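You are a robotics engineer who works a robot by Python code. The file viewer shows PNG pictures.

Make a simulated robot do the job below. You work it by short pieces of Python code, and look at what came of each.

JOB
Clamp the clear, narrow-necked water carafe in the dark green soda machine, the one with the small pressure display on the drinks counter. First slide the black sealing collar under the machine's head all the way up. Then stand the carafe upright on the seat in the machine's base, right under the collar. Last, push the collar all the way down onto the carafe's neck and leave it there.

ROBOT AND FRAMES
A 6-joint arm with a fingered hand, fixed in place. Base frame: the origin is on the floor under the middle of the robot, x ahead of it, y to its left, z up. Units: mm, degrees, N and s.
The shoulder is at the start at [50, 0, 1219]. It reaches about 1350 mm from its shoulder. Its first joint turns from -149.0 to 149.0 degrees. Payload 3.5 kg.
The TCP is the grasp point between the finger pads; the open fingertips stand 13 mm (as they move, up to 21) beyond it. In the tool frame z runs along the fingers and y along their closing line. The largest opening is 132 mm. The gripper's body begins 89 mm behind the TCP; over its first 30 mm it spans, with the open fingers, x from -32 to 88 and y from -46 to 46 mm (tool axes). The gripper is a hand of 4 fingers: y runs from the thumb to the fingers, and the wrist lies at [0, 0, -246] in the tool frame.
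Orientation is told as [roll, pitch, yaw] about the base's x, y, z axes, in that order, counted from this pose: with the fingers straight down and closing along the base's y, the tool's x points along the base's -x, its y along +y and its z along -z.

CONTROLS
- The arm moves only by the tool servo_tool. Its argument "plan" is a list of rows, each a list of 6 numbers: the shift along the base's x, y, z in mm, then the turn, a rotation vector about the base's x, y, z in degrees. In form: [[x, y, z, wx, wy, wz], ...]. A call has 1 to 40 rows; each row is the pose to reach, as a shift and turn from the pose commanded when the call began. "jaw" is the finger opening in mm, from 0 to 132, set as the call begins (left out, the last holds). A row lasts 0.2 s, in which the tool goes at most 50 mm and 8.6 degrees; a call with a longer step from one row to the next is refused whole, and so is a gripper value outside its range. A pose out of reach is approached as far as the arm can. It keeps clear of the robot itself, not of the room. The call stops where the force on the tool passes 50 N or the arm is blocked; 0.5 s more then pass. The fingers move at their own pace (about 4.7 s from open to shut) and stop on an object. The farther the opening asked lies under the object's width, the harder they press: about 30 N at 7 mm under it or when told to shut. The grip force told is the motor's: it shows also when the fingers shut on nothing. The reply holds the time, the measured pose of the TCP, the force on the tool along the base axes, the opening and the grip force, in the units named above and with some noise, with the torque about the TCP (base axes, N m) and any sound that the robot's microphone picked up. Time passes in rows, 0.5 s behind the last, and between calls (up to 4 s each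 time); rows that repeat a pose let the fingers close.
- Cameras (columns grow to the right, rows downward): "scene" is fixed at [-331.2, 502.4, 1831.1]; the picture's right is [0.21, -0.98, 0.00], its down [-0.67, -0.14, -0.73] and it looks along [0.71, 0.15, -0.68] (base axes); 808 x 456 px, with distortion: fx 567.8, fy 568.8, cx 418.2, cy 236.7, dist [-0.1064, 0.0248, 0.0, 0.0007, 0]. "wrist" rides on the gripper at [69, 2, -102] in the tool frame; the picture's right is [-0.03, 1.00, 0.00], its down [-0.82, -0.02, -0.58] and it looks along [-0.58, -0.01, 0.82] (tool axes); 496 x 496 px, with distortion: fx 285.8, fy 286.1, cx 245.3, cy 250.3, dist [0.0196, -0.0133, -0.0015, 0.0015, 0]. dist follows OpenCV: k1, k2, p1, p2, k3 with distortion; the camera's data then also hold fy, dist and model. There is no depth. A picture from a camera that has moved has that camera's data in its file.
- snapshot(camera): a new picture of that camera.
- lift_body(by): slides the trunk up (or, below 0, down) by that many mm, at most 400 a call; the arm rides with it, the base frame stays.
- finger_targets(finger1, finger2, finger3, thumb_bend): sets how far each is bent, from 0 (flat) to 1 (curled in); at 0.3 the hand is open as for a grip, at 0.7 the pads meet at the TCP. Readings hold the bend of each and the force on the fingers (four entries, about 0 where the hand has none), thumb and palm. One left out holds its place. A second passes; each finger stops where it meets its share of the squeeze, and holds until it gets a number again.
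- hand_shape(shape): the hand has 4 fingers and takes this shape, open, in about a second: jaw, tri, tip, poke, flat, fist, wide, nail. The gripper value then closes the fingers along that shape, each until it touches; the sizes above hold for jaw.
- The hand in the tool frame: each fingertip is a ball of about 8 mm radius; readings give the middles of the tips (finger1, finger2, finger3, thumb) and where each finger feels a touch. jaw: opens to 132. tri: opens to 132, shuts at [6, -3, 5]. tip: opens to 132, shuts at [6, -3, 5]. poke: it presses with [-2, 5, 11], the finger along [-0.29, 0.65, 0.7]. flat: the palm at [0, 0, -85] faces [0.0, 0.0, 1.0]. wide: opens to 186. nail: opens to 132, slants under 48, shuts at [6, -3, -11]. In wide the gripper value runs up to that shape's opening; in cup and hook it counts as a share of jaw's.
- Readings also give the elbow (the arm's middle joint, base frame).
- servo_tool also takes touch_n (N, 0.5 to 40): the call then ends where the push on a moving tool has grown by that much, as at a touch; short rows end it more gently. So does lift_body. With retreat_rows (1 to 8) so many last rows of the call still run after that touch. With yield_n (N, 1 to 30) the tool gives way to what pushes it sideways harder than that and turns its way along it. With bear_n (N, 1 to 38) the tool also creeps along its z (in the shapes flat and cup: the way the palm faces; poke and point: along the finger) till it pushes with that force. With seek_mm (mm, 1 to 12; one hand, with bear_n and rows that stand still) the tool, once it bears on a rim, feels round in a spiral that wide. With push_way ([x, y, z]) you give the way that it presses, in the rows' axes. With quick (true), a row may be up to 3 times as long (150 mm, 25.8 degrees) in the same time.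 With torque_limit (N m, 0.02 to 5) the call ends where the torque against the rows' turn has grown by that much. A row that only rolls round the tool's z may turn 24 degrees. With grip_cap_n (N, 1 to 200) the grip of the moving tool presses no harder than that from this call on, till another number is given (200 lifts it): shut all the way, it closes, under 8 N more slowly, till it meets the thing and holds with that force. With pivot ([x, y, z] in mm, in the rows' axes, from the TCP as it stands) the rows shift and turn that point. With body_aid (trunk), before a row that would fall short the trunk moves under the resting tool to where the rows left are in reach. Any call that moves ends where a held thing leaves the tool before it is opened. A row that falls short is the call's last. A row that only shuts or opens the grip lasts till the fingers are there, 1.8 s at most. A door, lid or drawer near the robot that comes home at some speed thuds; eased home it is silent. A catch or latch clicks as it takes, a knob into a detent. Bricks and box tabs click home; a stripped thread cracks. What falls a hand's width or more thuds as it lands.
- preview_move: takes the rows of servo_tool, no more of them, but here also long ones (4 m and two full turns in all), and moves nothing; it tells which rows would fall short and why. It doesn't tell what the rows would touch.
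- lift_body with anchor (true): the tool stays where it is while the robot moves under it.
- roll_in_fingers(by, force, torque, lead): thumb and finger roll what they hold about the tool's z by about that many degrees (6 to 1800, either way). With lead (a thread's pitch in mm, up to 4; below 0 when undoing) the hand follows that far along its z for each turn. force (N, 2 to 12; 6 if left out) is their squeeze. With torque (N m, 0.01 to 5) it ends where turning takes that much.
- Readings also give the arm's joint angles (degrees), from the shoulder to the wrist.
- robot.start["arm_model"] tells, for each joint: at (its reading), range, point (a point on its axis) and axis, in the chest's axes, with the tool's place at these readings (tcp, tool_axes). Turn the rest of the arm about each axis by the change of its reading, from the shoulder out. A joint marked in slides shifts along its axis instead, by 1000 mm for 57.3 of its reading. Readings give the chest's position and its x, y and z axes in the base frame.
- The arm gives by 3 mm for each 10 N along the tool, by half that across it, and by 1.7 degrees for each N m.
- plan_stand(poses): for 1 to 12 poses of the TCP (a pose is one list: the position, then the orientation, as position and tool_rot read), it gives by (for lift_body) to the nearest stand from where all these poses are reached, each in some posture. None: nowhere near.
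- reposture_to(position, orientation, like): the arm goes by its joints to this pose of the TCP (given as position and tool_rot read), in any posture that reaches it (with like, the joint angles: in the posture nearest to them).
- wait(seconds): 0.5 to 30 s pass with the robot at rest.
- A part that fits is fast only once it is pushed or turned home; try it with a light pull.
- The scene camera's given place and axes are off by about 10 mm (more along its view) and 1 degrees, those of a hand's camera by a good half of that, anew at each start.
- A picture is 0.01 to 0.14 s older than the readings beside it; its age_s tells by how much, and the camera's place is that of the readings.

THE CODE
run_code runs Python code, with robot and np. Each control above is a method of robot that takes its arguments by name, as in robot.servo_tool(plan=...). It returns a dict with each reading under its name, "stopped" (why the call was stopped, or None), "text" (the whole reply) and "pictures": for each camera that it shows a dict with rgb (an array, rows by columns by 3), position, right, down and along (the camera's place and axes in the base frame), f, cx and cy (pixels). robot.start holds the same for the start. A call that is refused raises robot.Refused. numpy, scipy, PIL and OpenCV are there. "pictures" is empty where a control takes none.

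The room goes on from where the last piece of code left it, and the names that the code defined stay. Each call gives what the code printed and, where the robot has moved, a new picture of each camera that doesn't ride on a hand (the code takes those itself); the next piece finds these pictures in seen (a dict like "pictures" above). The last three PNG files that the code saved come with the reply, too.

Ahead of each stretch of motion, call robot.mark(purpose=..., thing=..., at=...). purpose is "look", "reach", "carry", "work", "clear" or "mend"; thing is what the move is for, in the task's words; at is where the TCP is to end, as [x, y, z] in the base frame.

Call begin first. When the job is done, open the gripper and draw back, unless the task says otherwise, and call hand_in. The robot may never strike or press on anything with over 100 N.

Request:
begin()

```text
The code runs in /workdir/runs/start0.
time_s: 0.0
position: [786.7, 76.0, 971.8]
tool_rot: [0.0, 0.0, 0.0]
wrist_force: [-0.5, -0.4, -0.3]
ft_torque: [-0.02, 0.03, -0.02]
opening: 132.0
grasp_force: 0.0
shape: jaw
bend: [0.3, 0.3, 0.3, 0.3]
finger forces: [0.0, 0.0, 0.1, 0.0, 0.0, 0.0]
fingertips: [[17.7, 74.0, 5.7], [-18.3, 73.8, 4.9], [-18.0, -73.7, 5.7], [18.4, -74.2, 5.0]]
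joint angles: [-5.9, 0.0, 7.4, 7.5, 0.0, -90.0, -84.1]
elbow: [684.1, 67.6, 1219.1]
trunk travel left (down, up): [-884.0, 86.0]
chest position: [0.5, -0.8, 1218.3]
chest axes: [[1.0, 0.0, 0.0], [0.0, 1.0, 0.0], [0.0, 0.0, 1.0]]
at 0 s; pictures: scene
```

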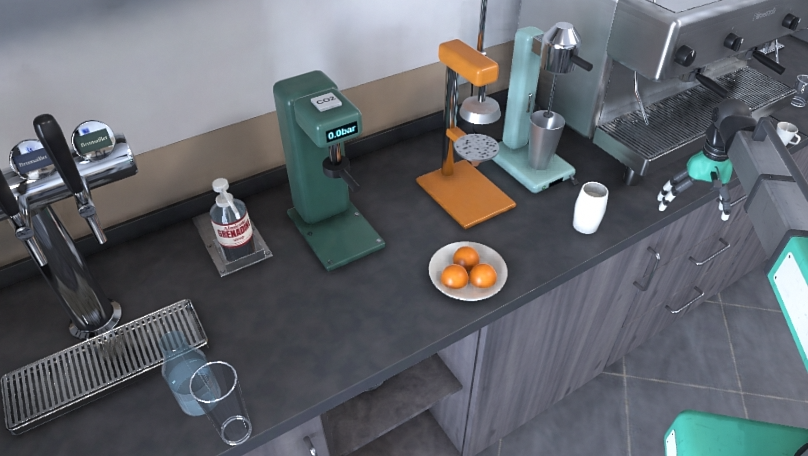

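```python
from PIL import Image
import cv2, json
print({k:v for k,v in robot.start.items() if k not in('pictures',)})
s=robot.snapshot(camera='scene')
p=s['pictures']['scene']
print({k:v for k,v in p.items() if k!='rgb'})
def crop(p,box,sc,name):
    im=Image.fromarray(p['rgb']).crop(box)
    im=im.resize((int(im.width*sc),int(im.height*sc)),Image.BICUBIC); im.save(name)
crop(p,(260,60,420,280),5,'a.png')
crop(p,(130,310,290,456),6,'b.png')
w=robot.snapshot(camera='wrist')['pictures']['wrist']
Image.fromarray(w['rgb']).save('w.png')
print({k:v for k,v in w.items() if k!='rgb'})
S0=p
```

```text
{'stopped': None, 'text': 'time_s: 0.0\nposition: [786.7, 76.0, 971.8]\ntool_rot: [0.0, 0.0, 0.0]\nwrist_force: [-0.5, -0.4, -0.3]\nft_torque: [-0.02, 0.03, -0.02]\nopening: 132.0\ngrasp_force: 0.0\nshape: jaw\nbend: [0.3, 0.3, 0.3, 0.3]\nfinger forces: [0.0, 0.0, 0.1, 0.0, 0.0, 0.0]\nfingertips: [[17.7, 74.0, 5.7], [-18.3, 73.8, 4.9], [-18.0, -73.7, 5.7], [18.4, -74.2, 5.0]]\njoint angles: [-5.9, 0.0, 7.4, 7.5, 0.0, -90.0, -84.1]\nelbow: [684.1, 67.6, 1219.1]\ntrunk travel left (down, up): [-884.0, 86.0]\nchest position: [0.5, -0.8, 1218.3]\nchest axes: [[1.0, 0.0, 0.0], [0.0, 1.0, 0.0], [0.0, 0.0, 1.0]]', 'time_s': 0.0, 'position': [786.7, 76.0, 971.8], 'tool_rot': [0.0, 0.0, 0.0], 'wrist_force': [-0.5, -0.4, -0.3], 'ft_torque': [-0.02, 0.03, -0.02], 'opening': 132.0, 'grasp_force': 0.0, 'shape': 'jaw', 'bend': [0.3, 0.3, 0.3, 0.3], 'finger forces': [0.0, 0.0, 0.1, 0.0, 0.0, 0.0], 'fingertips': [[17.7, 74.0, 5.7], [-18.3, 73.8, 4.9], [-18.0, -73.7, 5.7], [18.4, -74.2, 5.0]], 'joint angles': [-5.9, 0.0, 7.4, 7.5, 0.0, -90.0, -84.1], 'elbow': [684.1, 67.6, 1219.1], 'trunk travel left (down, up)': [-884.0, 86.0], 'chest position': [0.5, -0.8, 1218.3], 'chest axes': [[1.0, 0.0, 0.0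], [0.0, 1.0, 0.0], [0.0, 0.0, 1.0]], 'arm_model': {'at': [-5.93, 0.01, 7.39, 7.53, -0.01, -90.0, -84.07], 'range': [[-147.0, 147.0], [0.0, 0.0], [0.0, 18.0], [0.0, 18.0], [-164.0, 164.0], [-115.0, 115.0], [-172.0, 172.0]], 'point': [[50.0, 0.0, -110.0], [50.0, 0.0, 0.0], [536.3, 50.5, 0.0], [686.9, 66.1, 0.0], [686.9, 66.1, 0.0], [786.3, 76.5, 0.0], [786.3, 76.5, -65.0]], 'axis': [[0.0, 0.0, -1.0], [0.0, 0.0, 0.0], [0.9947, 0.1033, 0.0], [0.9947, 0.1033, 0.0], [0.9947, 0.1033, 0.0], [0.1033, -0.9946, 0.0001], [0.0, -0.0001, -1.0]], 'slides': [False, False, True, True, False, False, False], 'tcp': [786.3, 76.5, -246.3], 'tool_axes': [[-1.0, 0.0001, 0.0], [0.0001, 1.0, -0.0001], [0.0, -0.0001, -1.0]]}}
{'position': array([-331.2,  502.4, 1831.1]), 'right': array([ 0.2116, -0.9774,  0.    ]), 'down': array([-0.6663, -0.1443, -0.7316]), 'along': array([ 0.715 ,  0.1548, -0.6818]), 'f': 567.8, 'cx': 418.2, 'cy': 236.7, 'fy': 568.8, 'dist': array([-0.1064,  0.0248,  0.    ,  0.0007,  0.    ]), 'model': 'radial', 'age_s': 0.076}
{'position': array([ 716.9,   79. , 1074.6]), 'right': array([2.480e-02, 9.997e-01, 1.000e-04]), 'down': array([ 0.8158, -0.0203,  0.5781]), 'along': array([ 0.5779, -0.0142, -0.816 ]), 'f': 285.8, 'cx': 245.3, 'cy': 250.3, 'fy': 286.1, 'dist': array([ 0.0196, -0.0133, -0.0015,  0.0015,  0.    ]), 'model': 'radial', 'age_s': 0.045}
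at 0 s; pictures: a.png, b.png, w.png
```

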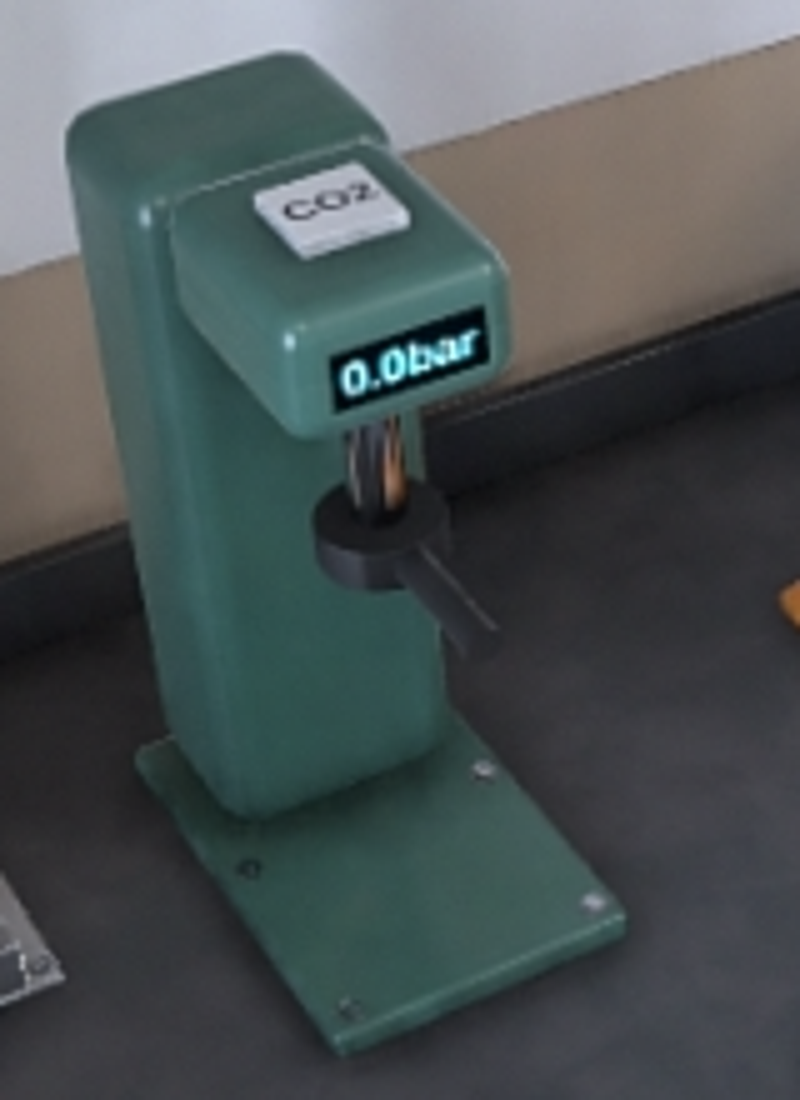

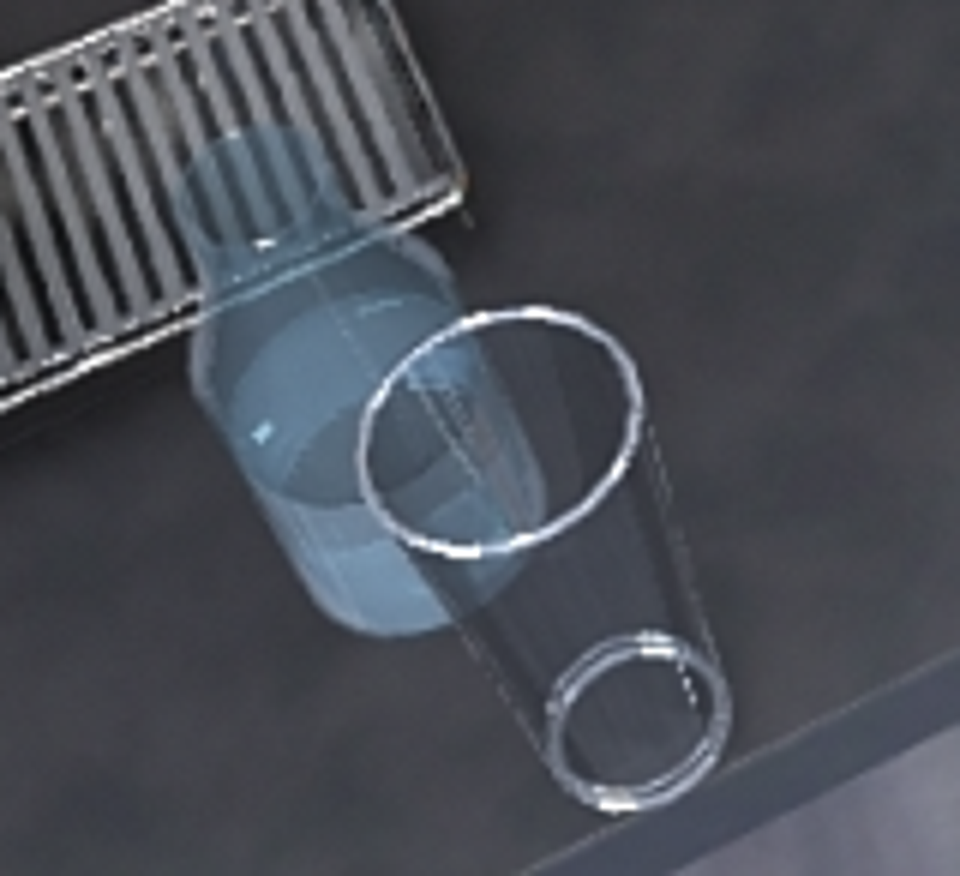

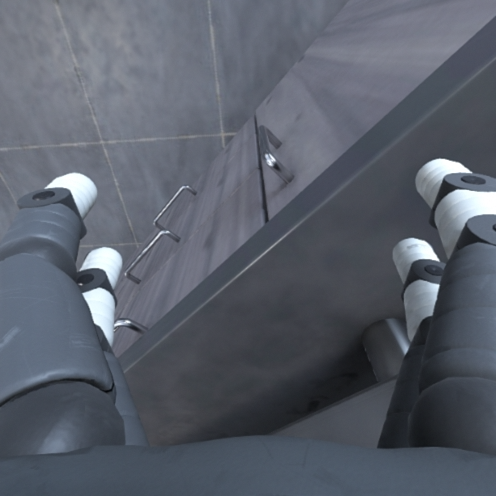

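```python
W0=w
def K(p): return np.array([[p['f'],0,p['cx']],[0,p['fy'],p['cy']],[0,0,1.]])
def Rm(p): return np.array([p['right'],p['down'],p['along']])
def ray(p,u,v):
    x=cv2.undistortPointsIter(np.array([[[u,v]]],float),K(p),np.array(p['dist'],float),None,None,(3,100,1e-9))[0,0]
    d=Rm(p).T@np.array([x[0],x[1],1.]); return d/np.linalg.norm(d)
def proj(p,X):
    X=np.atleast_2d(np.array(X,float)); c=(X-p['position'])@Rm(p).T
    return cv2.projectPoints(c,np.zeros(3),np.zeros(3),K(p),np.array(p['dist'],float))[0][:,0]
def onz(p,u,v,z):
    d=ray(p,u,v); return p['position']+d*(z-p['position'][2])/d[2]
def tri(obs):
    A=np.zeros((3,3));b=np.zeros(3)
    for p,u,v in obs:
        d=ray(p,u,v);M=np.eye(3)-np.outer(d,d);A+=M;b+=M@p['position']
    X=np.linalg.solve(A,b)
    return X,[np.round(proj(p,X)[0]-[u,v],1) for p,u,v in obs]
np.set_printoptions(precision=1,suppress=True)
for z in (700,750,800,850,900):
    print(z,[onz(S0,*q,z)[:2] for q in [(250,441),(480,318),(660,219)]],[onz(W0,*q,z)[:2] for q in [(490,50),(300,222),(130,368)]])
crop(S0,(540,130,808,330),4,'a.png')
crop(W0,(0,0,496,496),2,'b.png')
crop(S0,(0,0,808,456),2,'c.png')
```

```text
700 [array([151.5, 976.3]), array([592.6, 541.8]), array([1090.7,   47.9])] [array([727.5, 339.7]), array([932.4, 155.7]), array([1301.6, -196.4])]
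750 [array([130.1, 955.3]), array([551.8, 540.1]), array([1027.8,   68. ])] [array([726.1, 304.9]), array([903.6, 145.5]), array([1223.6, -159.6])]
800 [array([108.8, 934.4]), array([511. , 538.3]), array([965. ,  88.1])] [array([724.6, 270.1]), array([874.8, 135.2]), array([1145.5, -122.9])]
850 [array([ 87.5, 913.4]), array([470.1, 536.6]), array([902.1, 108.2])] [array([723.2, 235.3]), array([846.1, 125. ]), array([1067.5,  -86.1])]
900 [array([ 66.1, 892.5]), array([429.3, 534.8]), array([839.3, 128.3])] [array([721.8, 200.5]), array([817.3, 114.7]), array([989.4, -49.4])]
at 0 s; pictures: a.png, b.png, c.png
```

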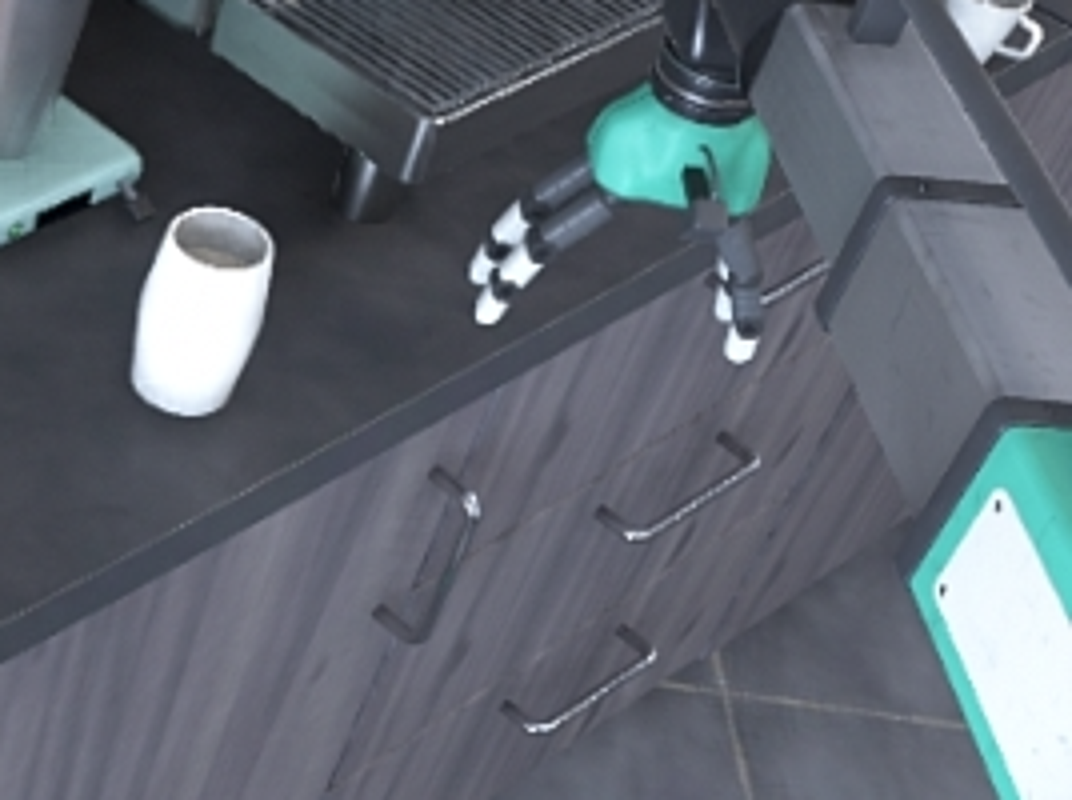

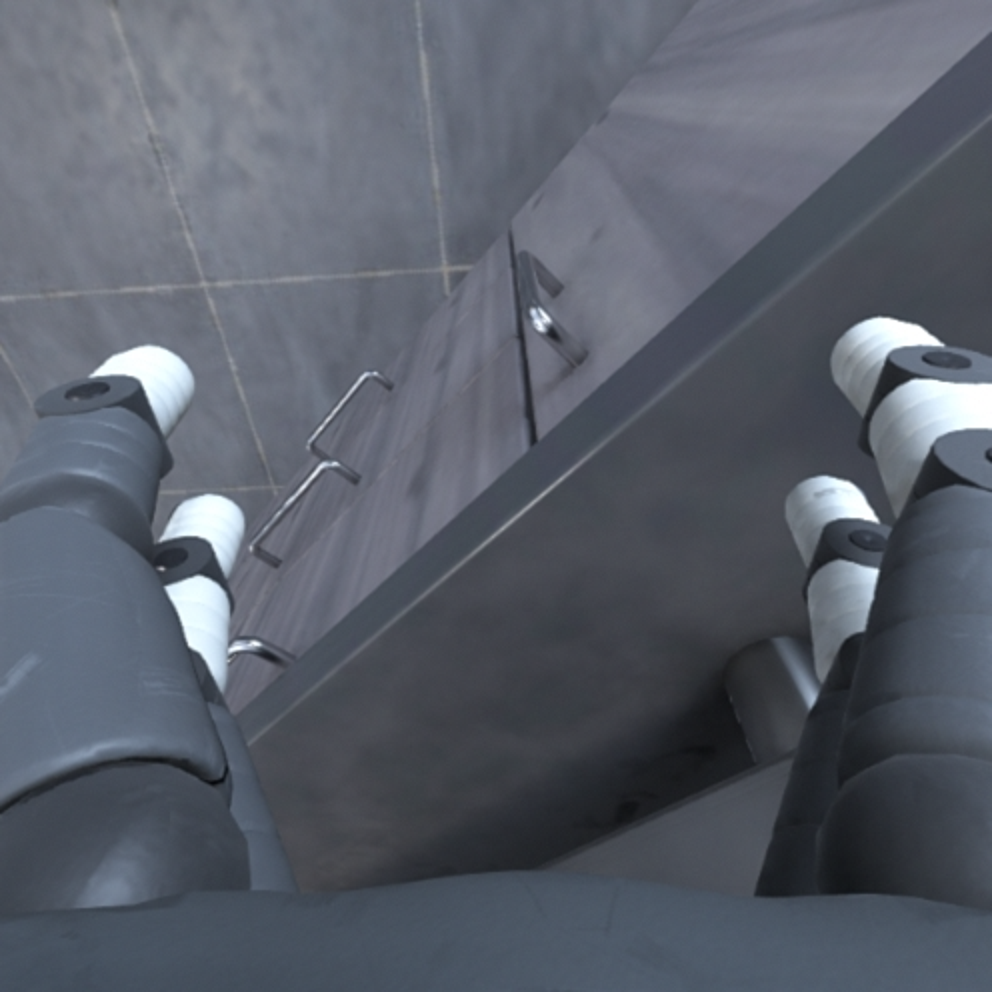

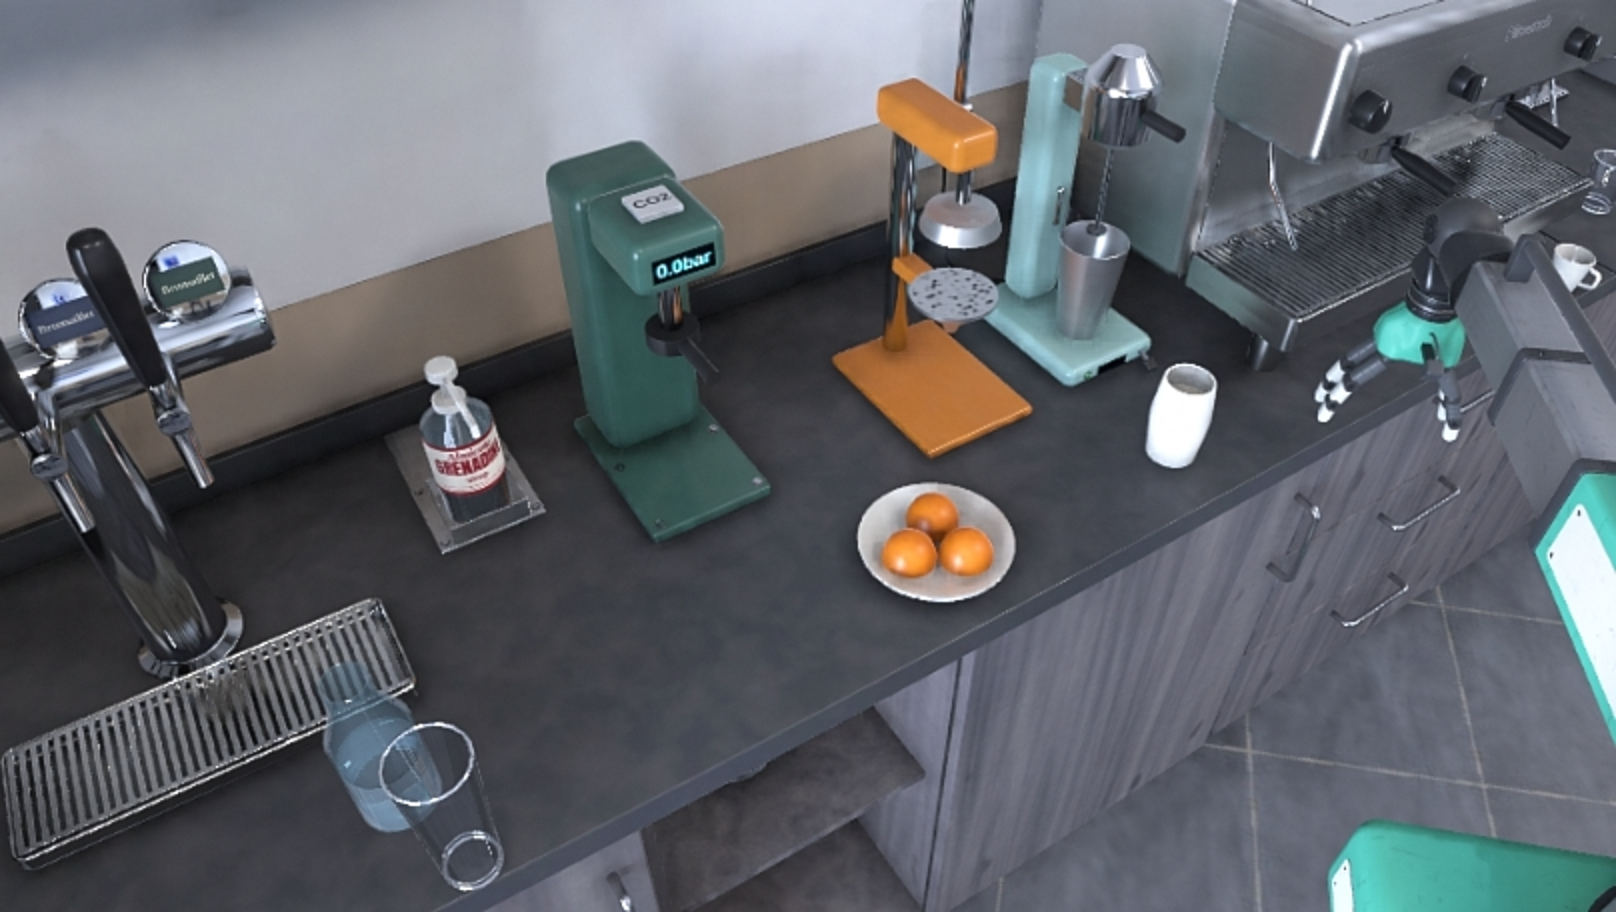

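```python
sa=lambda x,y:(540+x/4-0.5,130+y/4-0.5)
wa=lambda x,y:(x/2-.5,y/2-.5)
pairs=[((437,473),(578,358)),((380,612),(555,290)),((602,513),(357,478)),((722,440),(277,563)),((507,708),(388,387))]
for a,b in pairs:
    X,e=tri([(S0,*sa(*a)),(W0,*wa(*b))]);print(X,X[0]+X[1],e)
print('floor',onz(S0,*sa(722,693),0),onz(S0,624,375,0),onz(S0,741,393,0),onz(W0,*wa(205,285),0),onz(W0,*wa(444,270),0),onz(W0,*wa(272,487),0))
from scipy.spatial.transform import Rotation as Ro
R0=np.diag([-1.,1,-1])
def Rt(rpy): return Ro.from_euler('xyz',rpy,degrees=True).as_matrix()@R0
def rpy(R): return Ro.from_matrix(R@R0.T).as_euler('xyz',degrees=True)
tips=np.array(robot.start['position'])+np.array(robot.start['fingertips'])@Rt([0,0,0]).T
print((proj(S0,tips)+.5-[540,130])*4); print((proj(W0,tips)+.5)*2)
```

```text
[829.2 125.4 801.4] 954.5853329487865 [array([2.1, 2.1]), array([5.9, 4.6])]
[832.9 126.6 663.1] 959.5333001312712 [array([2.1, 1.6]), array([4.3, 2.7])]
[988.8 -46.3 650.6] 942.509250732039 [array([0.1, 0.1]), array([0.2, 0. ])]
[1075.4 -139.8  664.1] 935.545386974631 [array([-1.8,  0.2]), array([-2.8,  0.6])]
[1019.1  -58.1  391.1] 960.9977426069069 [array([1. , 0.4]), array([1.3, 0.4])]
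floor [1456.4 -444.7    0. ] [1000.8  -11.3    0. ] [1003.1 -453.6    0. ] [ 986.  -446.9    0. ] [970.1 -12.4   0. ] [1425.6 -435.1    0. ]
[[488.2 345.4]
 [482.9 306.3]
 [728.9 342.3]
 [740.9 381.1]]
[[845.9 395. ]
 [796.3 535.5]
 [187.6 544.1]
 [124.9 410.1]]
at 0 s; pictures: none, as the robot has not moved
```

```python
from PIL import ImageDraw
def avg(cam,n=6):
    ps=[robot.snapshot(camera=cam) for i in range(n)]
    p=dict(ps[-1]['pictures'][cam]); p['rgb']=np.mean([q['pictures'][cam]['rgb'].astype(float) for q in ps],0).round().astype(np.uint8)
    for k in ('position','right','down','along'): p[k]=np.mean([q['pictures'][cam][k] for q in ps],0)
    p['cam']=cam; p['rd']={k:v for k,v in ps[-1].items() if k!='pictures'}
    return p
def gcrop(p,box,sc,name,step=10,gamma=1.0,pts=None,lines=None):
    a=(255*(p['rgb']/255.)**gamma).astype(np.uint8)
    im=Image.fromarray(a).crop(box); im=im.resize((int(im.width*sc),int(im.height*sc)),Image.BICUBIC)
    d=ImageDraw.Draw(im)
    f=lambda u,v:((u+.5-box[0])*sc,(v+.5-box[1])*sc)
    for u in range(-(-box[0]//step)*step,box[2],step):
        x=f(u,0)[0]; d.line([x,0,x,8],fill='yellow'); d.text((x+2,8),str(u),fill='yellow')
        for v in range(-(-box[1]//step)*step,box[3],step):
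            y=f(0,v)[1]; d.rectangle([x-.5,y-.5,x+.5,y+.5],fill='yellow')
    for v in range(-(-box[1]//step)*step,box[3],step):
        y=f(0,v)[1]; d.line([0,y,8,y],fill='yellow'); d.text((10,y-5),str(v),fill='yellow')
    if pts is not None:
        for q in pts:
            x,y=f(*q); d.ellipse([x-3,y-3,x+3,y+3],outline='red')
    if lines is not None:
        for L in lines: d.line([f(*q) for q in L],fill='red')
    im.save(name)
S0=avg('scene',8);W0=avg('wrist',8)
print(S0['rd'])
gcrop(S0,(620,170,760,320),7,'a.png')
gcrop(W0,(20,100,320,320),4,'b.png',20)
gcrop(W0,(350,130,496,400),4,'c.png',20)
```

```text
{'stopped': None, 'text': 'taken', 'taken': ''}
at 0 s; pictures: a.png, b.png, c.png
```

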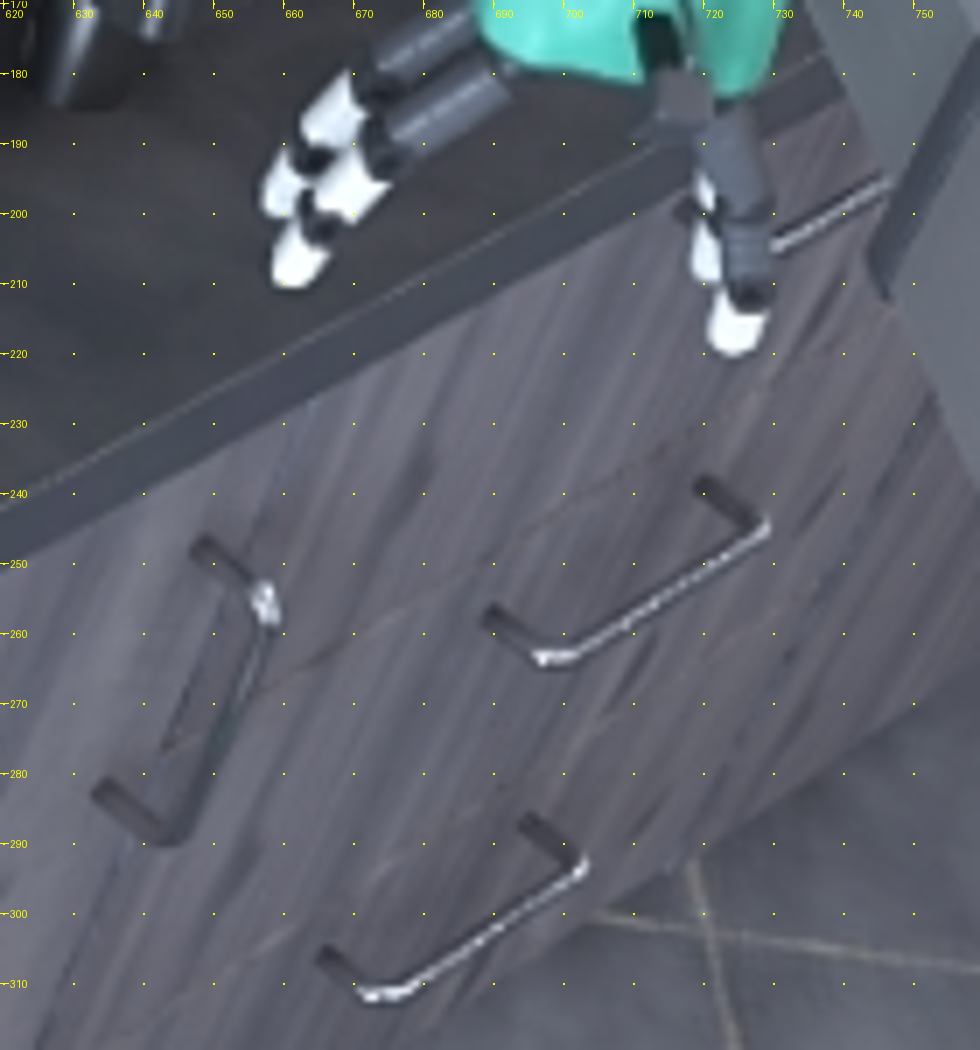

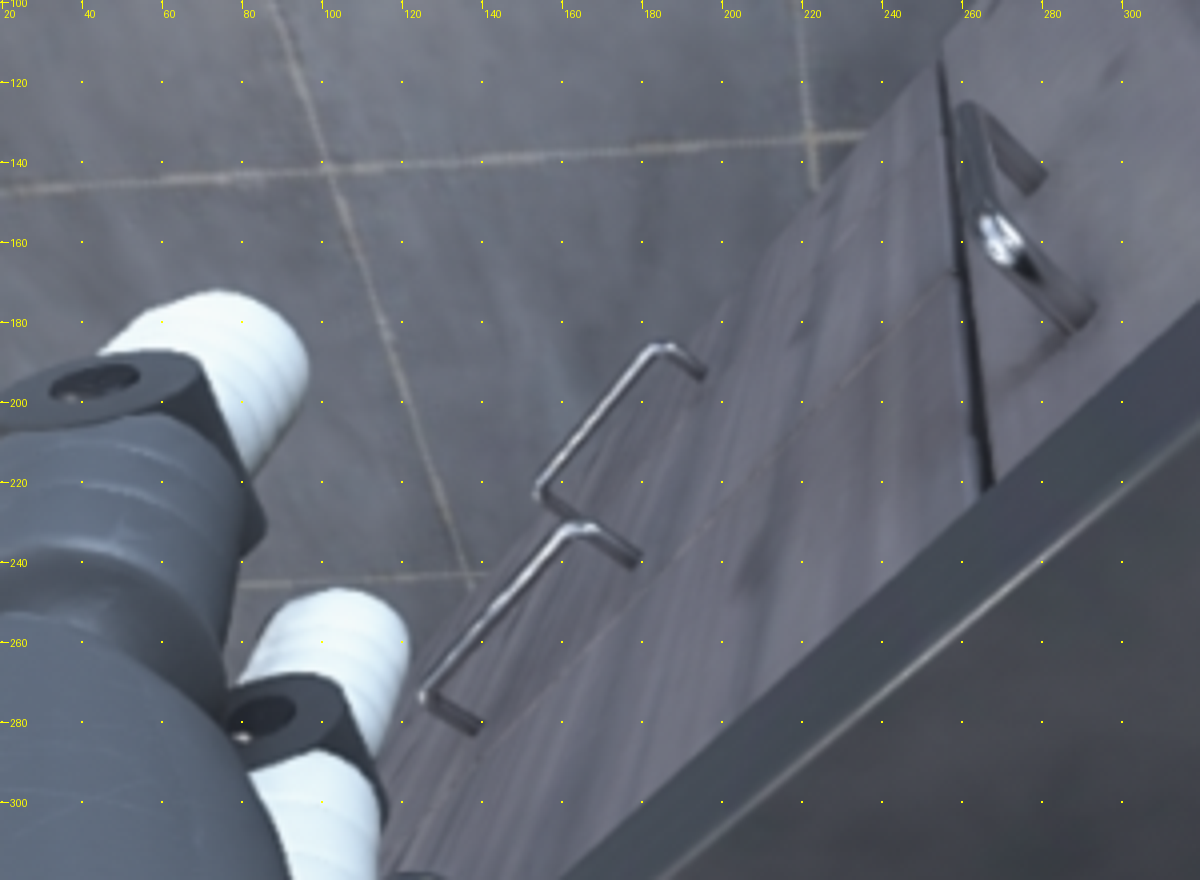

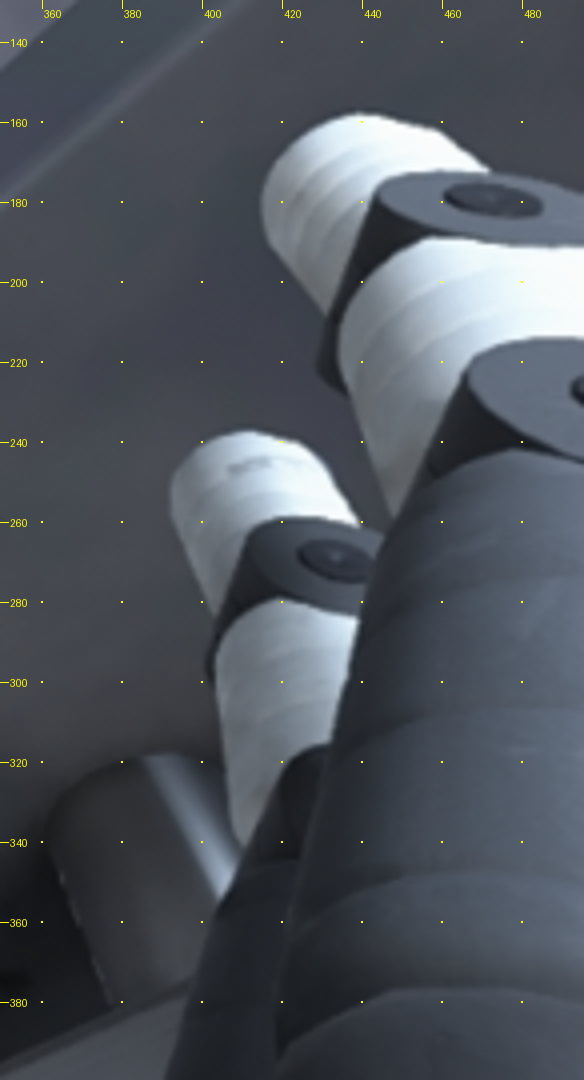

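```python
from scipy.optimize import least_squares
def corr(p,d):
    q=dict(p); R=Rm(p); q['position']=p['position']+R.T@d[:3]
    R2=Ro.from_rotvec(np.radians(d[3:6])).as_matrix().T@R
    q['right'],q['down'],q['along']=R2; return q
V={'S0':S0,'W0':W0}
known=[]
for X,s_,w_ in zip(tips,[(661.3,207),(659.8,197),(721.3,206.5),(724.3,216.5)],[(438,179),(411,254),(104,263),(74,192)]):
    known+= [('S0',X,s_,1.),('W0',X,w_,3.)]
free={'h1':[('S0',(648,247.7)),('W0',(290.5,179.5))],'h2':[('S0',(633.8,282.2)),('W0',(278.5,145.3))],
'h3':[('S0',(689.3,257.2)),('W0',(178.8,240))],'h4':[('S0',(719.5,238.6)),('W0',(139,281.7))],'h5':[('S0',(665.6,305.9)),('W0',(195.5,193.3))],
'f1':[('S0',(720.7,302.4)),('W0',(136.3,243.3))],'f2':[('S0',(623.8,375)),('W0',(222,134.3))],'f3':[('S0',(741.5,393)),('W0',(102,142.2))]}
zfix={'f1':0,'f2':0,'f3':0}
def BA(extra=None,verbose=True):
    names=list(free)
    x0=np.concatenate([np.zeros(12)]+[tri([(V[v],*uv) for v,uv in free[n]])[0] for n in names])
    def res(x,pr=False):
        C={k:corr(p,x[:6] if k[0]=='S' else x[6:12]) for k,p in V.items()}
        r=list(x[:12]/[7,7,12,.7,.7,.7,4,4,6,.45,.45,.45])
        for v,X,uv,sg in known:
            e=proj(C[v],X)[0]-uv; r+=list(e/sg)
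            if pr: print('k',v,e)
        P={n:x[12+3*i:15+3*i] for i,n in enumerate(names)}
        for n in names:
            es=[proj(C[v],P[n])[0]-uv for v,uv in free[n]]
            for e in es: r+=list(e/.8)
            if n in zfix: r.append(P[n][2]-zfix[n])
            if pr: print(n,P[n],*es)
        if extra: r+=extra(P)
        return (C,P) if pr is not False else np.array(r)
    o=least_squares(res,x0); print(np.array2string(o.x[:12],precision=2),o.cost)
    return o.x,*res(o.x,True if verbose else None)
ex0=lambda P:[P['h3'][2]-P['h4'][2],*(P['h1'][:2]-P['h2'][:2]),*(P['h3'][:2]-P['h5'][:2])]
x,C,P=BA(ex0)
S=C['S0']
for z in (850,880,900,920):
    print(z,[onz(S,*q,z)[:2] for q in [(250,440),(620,242),(712,190.5)]],[onz(C['W0'],*q,z)[:2] for q in [(412,131),(300,222),(190,314)]])
```

```text
[ 3.17  7.43  7.95 -0.71  0.08 -0.35 -4.17  6.21  1.08  0.35 -0.52  0.49] 6.739973368693682
k S0 [-0.2  0.1]
k W0 [-0.5  1.8]
k S0 [0.  0.4]
k W0 [0.3 0.6]
k S0 [0.3 0.4]
k W0 [ 0.  -1.1]
k S0 [0.2 0.1]
k W0 [-0.3  0.6]
h1 [844.3 120.2 766.2] [-0.2 -0.3] [-0.2 -0.1]
h2 [844.3 120.1 626. ] [0.1 0.1] [0.2 0. ]
h3 [1044.3  -78.4  572.4] [-0.2 -0. ] [0.1 0.1]
h4 [1156.1 -191.3  572.4] [-0.1 -0. ] [-0.1  0. ]
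h5 [1044.3  -78.2  332.4] [0.2 0.1] [-0.1 -0.1]
f1 [1420.6 -447.6    0. ] [-0.1  0.2] [-0.   0.2]
f2 [968.1 -19.2  -0. ] [0.4 0.2] [0.4 0.1]
f3 [ 978.2 -459.2   -0.1] [-0.2 -0.7] [-0.4 -0.5]
850 [array([ 70.9, 897.1]), array([755.1, 218.6]), array([1027.,  -50.])] [array([777.6, 196.3]), array([851.9, 118.9]), array([968.4,   1.4])]
880 [array([ 58.5, 884.9]), array([721.5, 227.3]), array([985.1, -33. ])] [array([770.3, 180.2]), array([834.8, 113.1]), array([935.9,  11.1])]
900 [array([ 50.2, 876.7]), array([699.2, 233.1]), array([957.1, -21.7])] [array([765.5, 169.5]), array([823.4, 109.2]), array([914.3,  17.5])]
920 [array([ 42. , 868.5]), array([676.8, 238.9]), array([929.1, -10.4])] [array([760.6, 158.8]), array([812. , 105.3]), array([892.7,  24. ])]
at 0 s; pictures: none, as the robot has not moved
```

```python
gcrop(S0,(265,60,400,180),8,'a.png',gamma=.7)
gcrop(S0,(275,170,400,280),8,'b.png',gamma=.8)
gcrop(S0,(145,320,265,456),8,'c.png',gamma=.8)
```

```text
at 0 s; pictures: a.png, b.png, c.png
```

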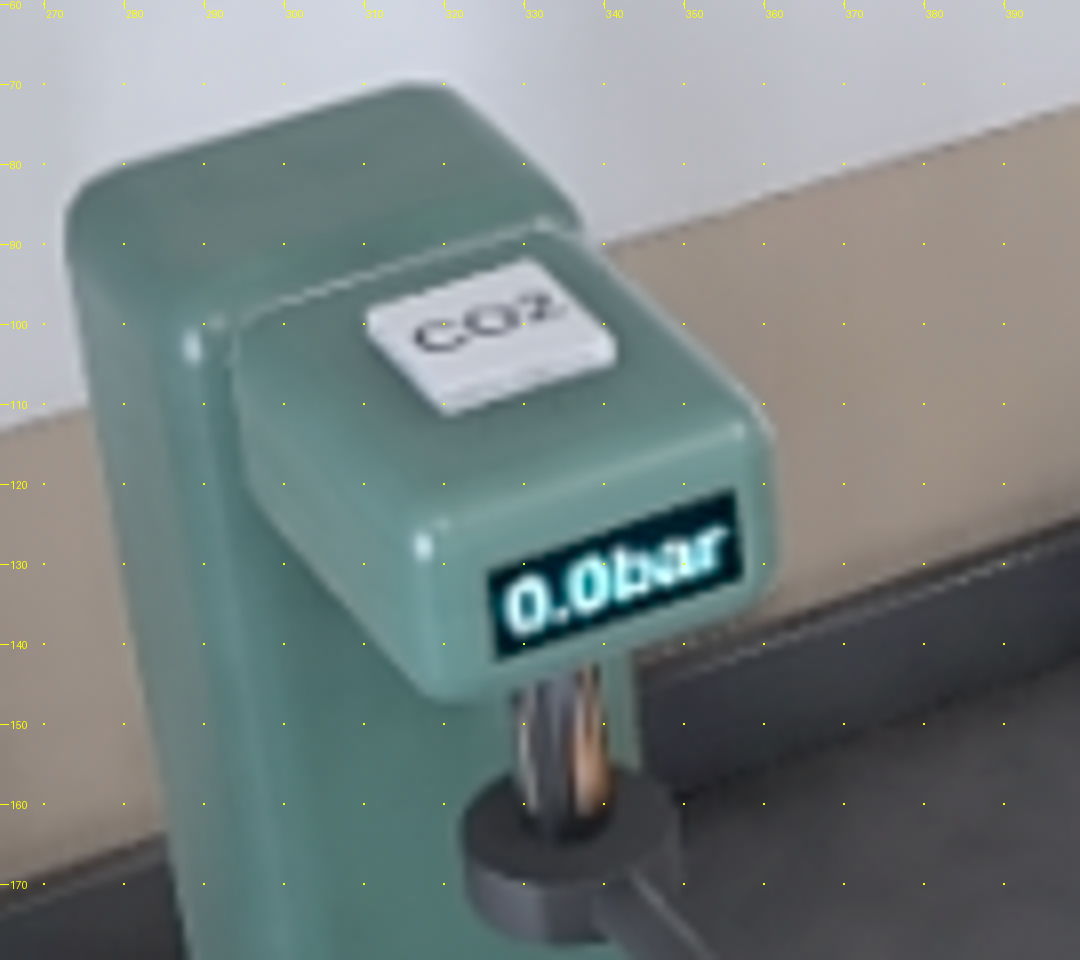

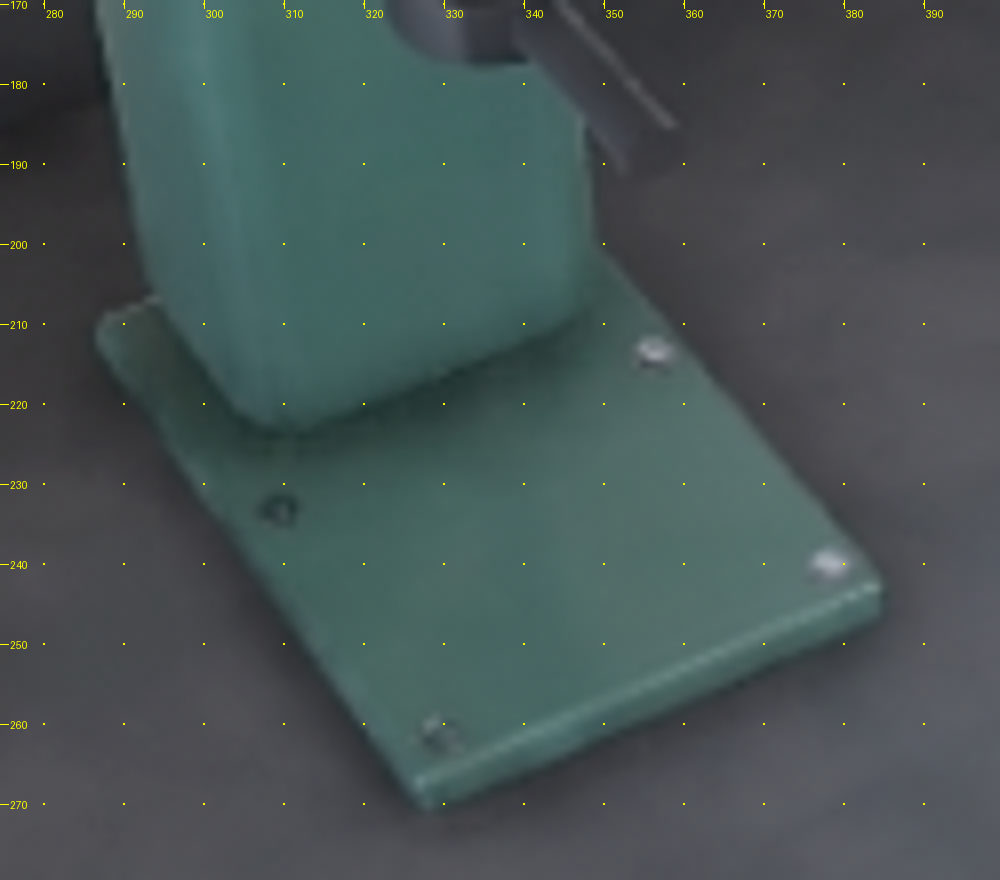

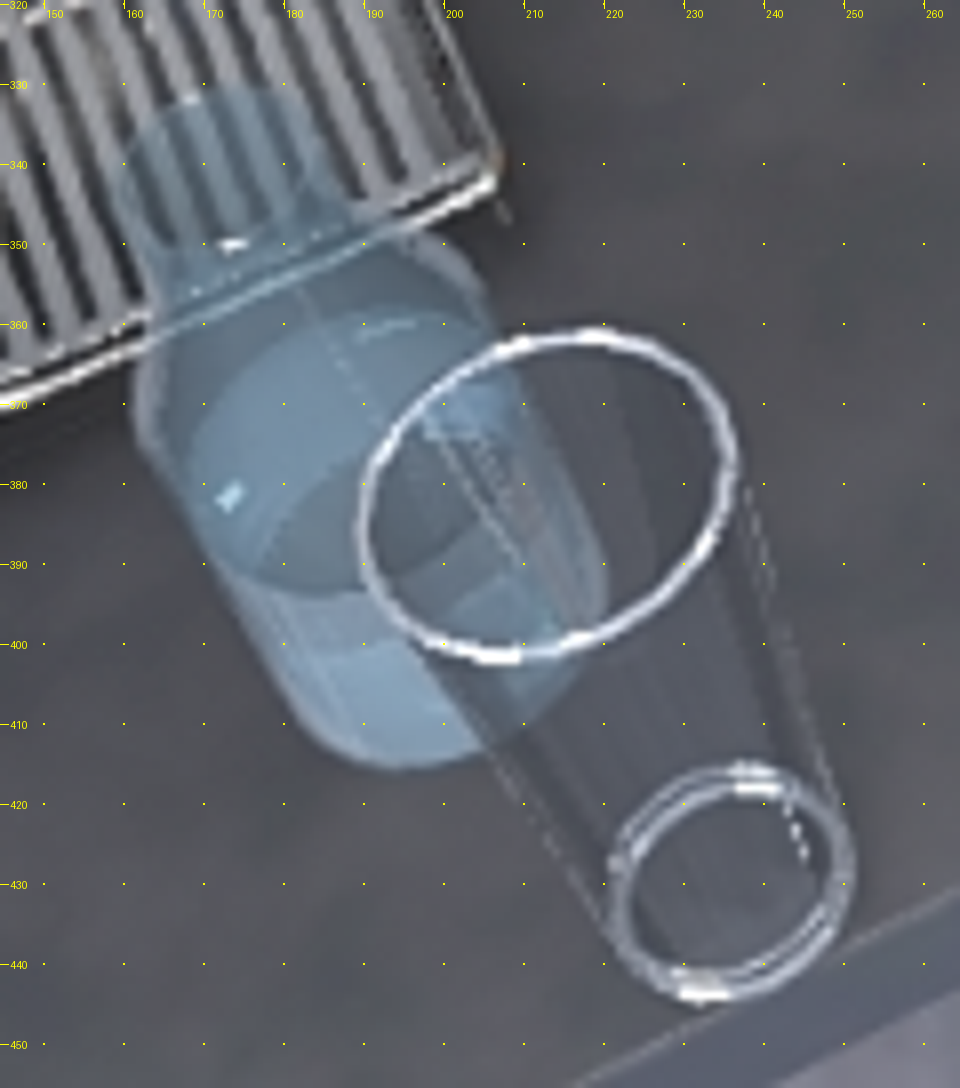

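```python
ZC=890
bol=[onz(S,*q,ZC+14) for q in [(309.3,233),(356.2,213.2),(378,239.8),(329.3,261.2)]]
print(bol)
cor=[onz(S,*q,ZC+12) for q in [(326.5,267.8),(384.8,242.6),(286.5,209.5)]];print(cor)
d=(bol[0]-bol[3])+(bol[1]-bol[2]); print('dir',np.degrees(np.arctan2(d[1],d[0])))
d2=cor[0]-cor[1];print(np.degrees(np.arctan2(d2[1],d2[0]))-90,np.linalg.norm(d2))
cen=np.mean(bol,0); A=d/np.linalg.norm(d);B=np.array([-A[1],A[0],0])
def onplane(p,u,v,X,n):
    r=ray(p,u,v); return p['position']+r*((X-p['position'])@n)/(r@n)
for n,q in dict(collar_top=(335.3,162.5),handle_end=(355.6,188.5),disp=(341.3,131.5),btn=(325.5,100)).items():
    X=onplane(S,*q,cen,B);print(n,X,(X-cen)@A)
def height(p,u,v,xy):
    r=ray(p,u,v); t=((xy[:2]-p['position'][:2])@r[:2])/(r[:2]@r[:2]); return p['position']+t*r
cb=onz(S,199.5,397.5,ZC);print('carafe',cb,height(S,171.5,340.5,cb), onz(S,220,394,ZC),onz(S,195,415.5,ZC))
gb=onz(S,236,430.5,ZC);print('glass',gb,height(S,213,381.5,gb))
for n,q in dict(bowl=(468,275),mug=(585,224),syrup=(238,252),trayR=(207,346),trayL=(12,436),trayRB=(190,305),tap=(96,318),juicer=(466,229),juicer2=(516,206)).items(): print(n,onz(S,*q,ZC))
```

```text
[array([563.5, 953.8, 904. ]), array([655.5, 866.2, 904. ]), array([577.1, 789.4, 904. ]), array([486.6, 877.7, 904. ])]
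[array([467.7, 878.1, 902. ]), array([573.5, 772.2, 902. ]), array([ 633.1, 1040.1,  902. ])]
dir 44.529714496816
45.00745514593743 149.7107673701611
collar_top [ 568.7  869.8 1118.1] -2.825470526526582
handle_end [ 504.2  806.4 1110.6] -93.28686531069039
disp [ 534.8  836.5 1220.5] -50.34145293924524
btn [ 578.9  879.9 1258.3] 11.506512070220653
carafe [ 110.1 1008.   890. ] [ 111.4 1006.9 1067.1] [126.3 973.5 890. ] [ 74.1 998.7 890. ]
glass [ 65.2 912.6 890. ] [  65.3  912.4 1050.8]
bowl [526.5 569.5 890. ]
mug [756.4 313.8 890. ]
syrup [ 479.5 1101.6  890. ]
trayR [ 220.3 1048.2  890. ]
trayL [ -50.7 1310.9  890. ]
trayRB [ 308.7 1134.3  890. ]
tap [ 227.9 1317.5  890. ]
juicer [673.7 597.1 890. ]
juicer2 [786.  486.8 890. ]
at 0 s; pictures: none, as the robot has not moved
```

```python
for dz in (-30,-60,-100,-250,60):
    print(dz,robot.preview_move(plan=[[0,0,dz,0,0,0]])['text'])
def Rhp(h,p,roll=0):
    h,p=np.radians([h,p]); z=np.array([np.cos(h)*np.cos(p),np.sin(h)*np.cos(p),-np.sin(p)])
    x=np.array([np.cos(h)*np.sin(p),np.sin(h)*np.sin(p),np.cos(p)]); 
    return np.column_stack([x,np.cross(z,x),z])@Ro.from_euler('z',roll,degrees=True).as_matrix()
rz=lambda a:Ro.from_euler('z',a,degrees=True).as_matrix()
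rx=lambda a:Ro.from_euler('x',a,degrees=True).as_matrix()
ry=lambda a:Ro.from_euler('y',a,degrees=True).as_matrix()
T0=np.array([[0,0,1],[0,1,0],[-1,0,0.]])
def FK(az,r,z,q5,q6,q7):
    R=rz(az)@rx(q5)@ry(-q6)@rx(q7+90)@T0
    return np.array([50,0,z])+rz(az)@[r,0,0]+246.3*R[:,2],R
def IK(p,R):
    w=p-246.3*R[:,2]; az=np.degrees(np.arctan2(w[1],w[0]-50)); r=np.hypot(w[1],w[0]-50)
    a,b,c=Ro.from_matrix(rz(-az)@R@T0.T).as_euler('XYX',degrees=True)
    return np.array([az,r,w[2],a,-b,(c-90+180)%360-180])
print(IK(np.array([786.7,76,971.8]),Rt([0,0,0])))
for p_,R_ in [([515,817,1110],Rhp(45,12)),([430,730,1130],Rhp(45,20)),([110,1008,960],Rhp(175,20)),([570,871,975],Rhp(45,20))]:
    print(IK(np.array(p_,float),R_),rpy(R_),robot.plan_stand(poses=[list(p_)+list(rpy(R_))])['text'])
```

```text
-30 would fall short: row 1 (row 1: the arm can't take that pose from this posture; short by 30.0 mm and 0.0 degrees; no clear posture reaches the last pose from here; with body_aid the robot looks for a place from which the rows are in reach)
fingertips at the last pose, as now bent (base frame): [[768.0, 150.0, 938.0], [804.0, 150.0, 938.0], [804.0, 2.0, 938.0], [768.0, 2.0, 938.0]]
-60 would fall short: row 1 (row 1: the arm can't take that pose from this posture; short by 60.0 mm and 0.0 degrees; no clear posture reaches the last pose from here; with body_aid the robot looks for a place from which the rows are in reach)
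fingertips at the last pose, as now bent (base frame): [[768.0, 150.0, 908.0], [804.0, 150.0, 908.0], [804.0, 2.0, 908.0], [768.0, 2.0, 908.0]]
-100 would fall short: row 1 (row 1: the arm can't take that pose from this posture; short by 100.0 mm and 0.0 degrees; the last pose is in reach with the trunk moved by -100.0 mm; with body_aid the robot looks for a place from which the rows are in reach)
fingertips at the last pose, as now bent (base frame): [[768.0, 150.0, 868.0], [804.0, 150.0, 868.0], [804.0, 2.0, 868.0], [768.0, 2.0, 868.0]]
-250 would fall short: row 1 (row 1: the arm can't take that pose from this posture; short by 250.0 mm and 0.0 degrees; the last pose is in reach with the trunk moved by -250.0 mm; with body_aid the robot looks for a place from which the rows are in reach)
fingertips at the last pose, as now bent (base frame): [[768.0, 150.0, 718.0], [804.0, 150.0, 718.0], [804.0, 2.0, 718.0], [768.0, 2.0, 718.0]]
60 would fall short: row 1 (row 1: the arm can't take that pose from this posture; short by 60.0 mm and 0.0 degrees; no clear posture reaches the last pose from here; with body_aid the robot looks for a place from which the rows are in reach)
fingertips at the last pose, as now bent (base frame): [[768.0, 150.0, 1028.0], [804.0, 150.0, 1028.0], [804.0, 2.0, 1028.0], [768.0, 2.0, 1028.0]]
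[   5.9  740.6 1218.1    0.   -90.   -84.1]
[  65.5  710.6 1161.2  -58.7  -23.6  150.9] [   0.   78. -135.] by: None
[  69.1  606.3 1214.2  -48.3  -30.9  142.6] [   0.   70. -135.] by: None
[  73.6 1029.7 1044.2   69.6 -100.7   -3.9] [ 0. 70. -5.] by: None
[  63.3  792.  1059.2  -40.7  -26.8  134. ] [   0.   70. -135.] by: None
at 0 s; pictures: scene
```

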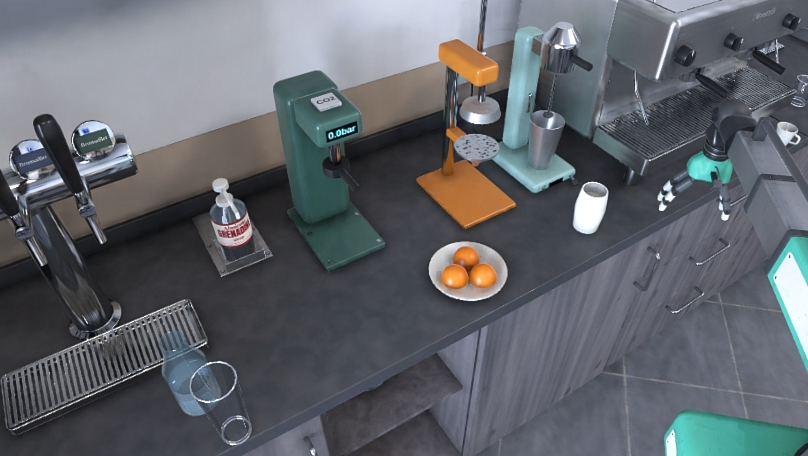

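```python
ab=lambda p:np.array([(p[0]+p[1])/2**.5,(p[1]-p[0])/2**.5,p[2]])
xy=lambda a,b,z:np.array([(a-b)/2**.5,(a+b)/2**.5,z])
cmd=[np.array([786.5,76.2,972.]),Rt([0,0,0])]
def rows(poses):
    return [list(map(float,np.r_[p-cmd[0],np.degrees(Ro.from_matrix(R@cmd[1].T).as_rotvec())])) for p,R in poses]
def steps(poses):
    q=[tuple(cmd)]+list(poses)
    return max(np.linalg.norm(b[0]-a[0]) for a,b in zip(q,q[1:])),max(np.degrees(Ro.from_matrix(b[1]@a[1].T).magnitude()) for a,b in zip(q,q[1:]))
def ease(n,k=0.25):
    t=(np.arange(n)+.5)/n; v=np.minimum(1,np.minimum(t,1-t)/k); return np.cumsum(v)/v.sum()
L=246.3
w0=cmd[0]-L*cmd[1][:,2]
R1=Rhp(45,13); p1=xy(815,213,0); w1=p1-L*R1[:,2]; w1[2]=w0[2]
path=[]
for s_ in ease(26):
    R=Rt([0,77*s_,-135*s_]); path.append((w0+(w1-w0)*s_+L*R[:,2],R))
for p_,R_ in path[::2]+path[-1:]: print(ab(p_),IK(p_,R_))
print(steps(path)); print(robot.preview_move(plan=rows(path))['text'])
print('mug',ab([756,314,0]),'bowl',ab([526,570,0]),'mach',ab(cen))
```

```text
[ 609.  -498.5  972. ] [   6.1  738.6 1218.3    0.   -90.3  -83.4]
[ 601.2 -468.   972.3] [   7.4  723.7 1218.3    0.6  -92.7  -77.8]
[ 589.5 -404.2  974.2] [  10.2  695.3 1218.3    3.   -96.9  -66.3]
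[ 582.8 -304.6  980.2] [  14.9  656.3 1218.3    9.9 -101.2  -48.1]
[ 591.2 -196.2  991.1] [  20.6  619.6 1218.3   20.  -101.   -27.6]
[ 615.   -93.8 1006.3] [  27.   589.7 1218.3   30.3  -94.7   -8.1]
[ 651.2   -3.  1025.5] [  33.9  567.8 1218.3   37.9  -82.9    9. ]
[ 694.5   72.3 1048.4] [  41.3  554.8 1218.3   41.5  -67.    23.8]
[ 738.8  129.9 1074.4] [  48.9  551.2 1218.3   39.2  -49.    38.8]
[ 777.4  170.6 1103.2] [  56.4  557.4 1218.3   25.5  -31.2   60.8]
[ 802.9  195.6 1131.7] [  63.1  571.5 1218.3  -12.7  -21.1  103.6]
[ 812.5  207.4 1151.5] [  67.4  585.1 1218.3  -47.1  -23.5  139.5]
[ 814.8  212.4 1161.6] [  69.5  593.  1218.3  -59.8  -27.2  152.6]
[ 815.   213.  1162.9] [  69.7  594.1 1218.3  -61.1  -27.7  154. ]
(np.float64(54.7598492908014), np.float64(7.953156713037299))
every row is in reach
fingertips at the last pose, as now bent (base frame): [[484.0, 681.0, 1180.0], [478.0, 675.0, 1145.0], [374.0, 780.0, 1145.0], [379.0, 786.0, 1180.0]]
mug [ 756.6 -312.5    0. ] bowl [775.   31.1   0. ] mach [1020.   212.9  904. ]
at 0 s; pictures: scene
```

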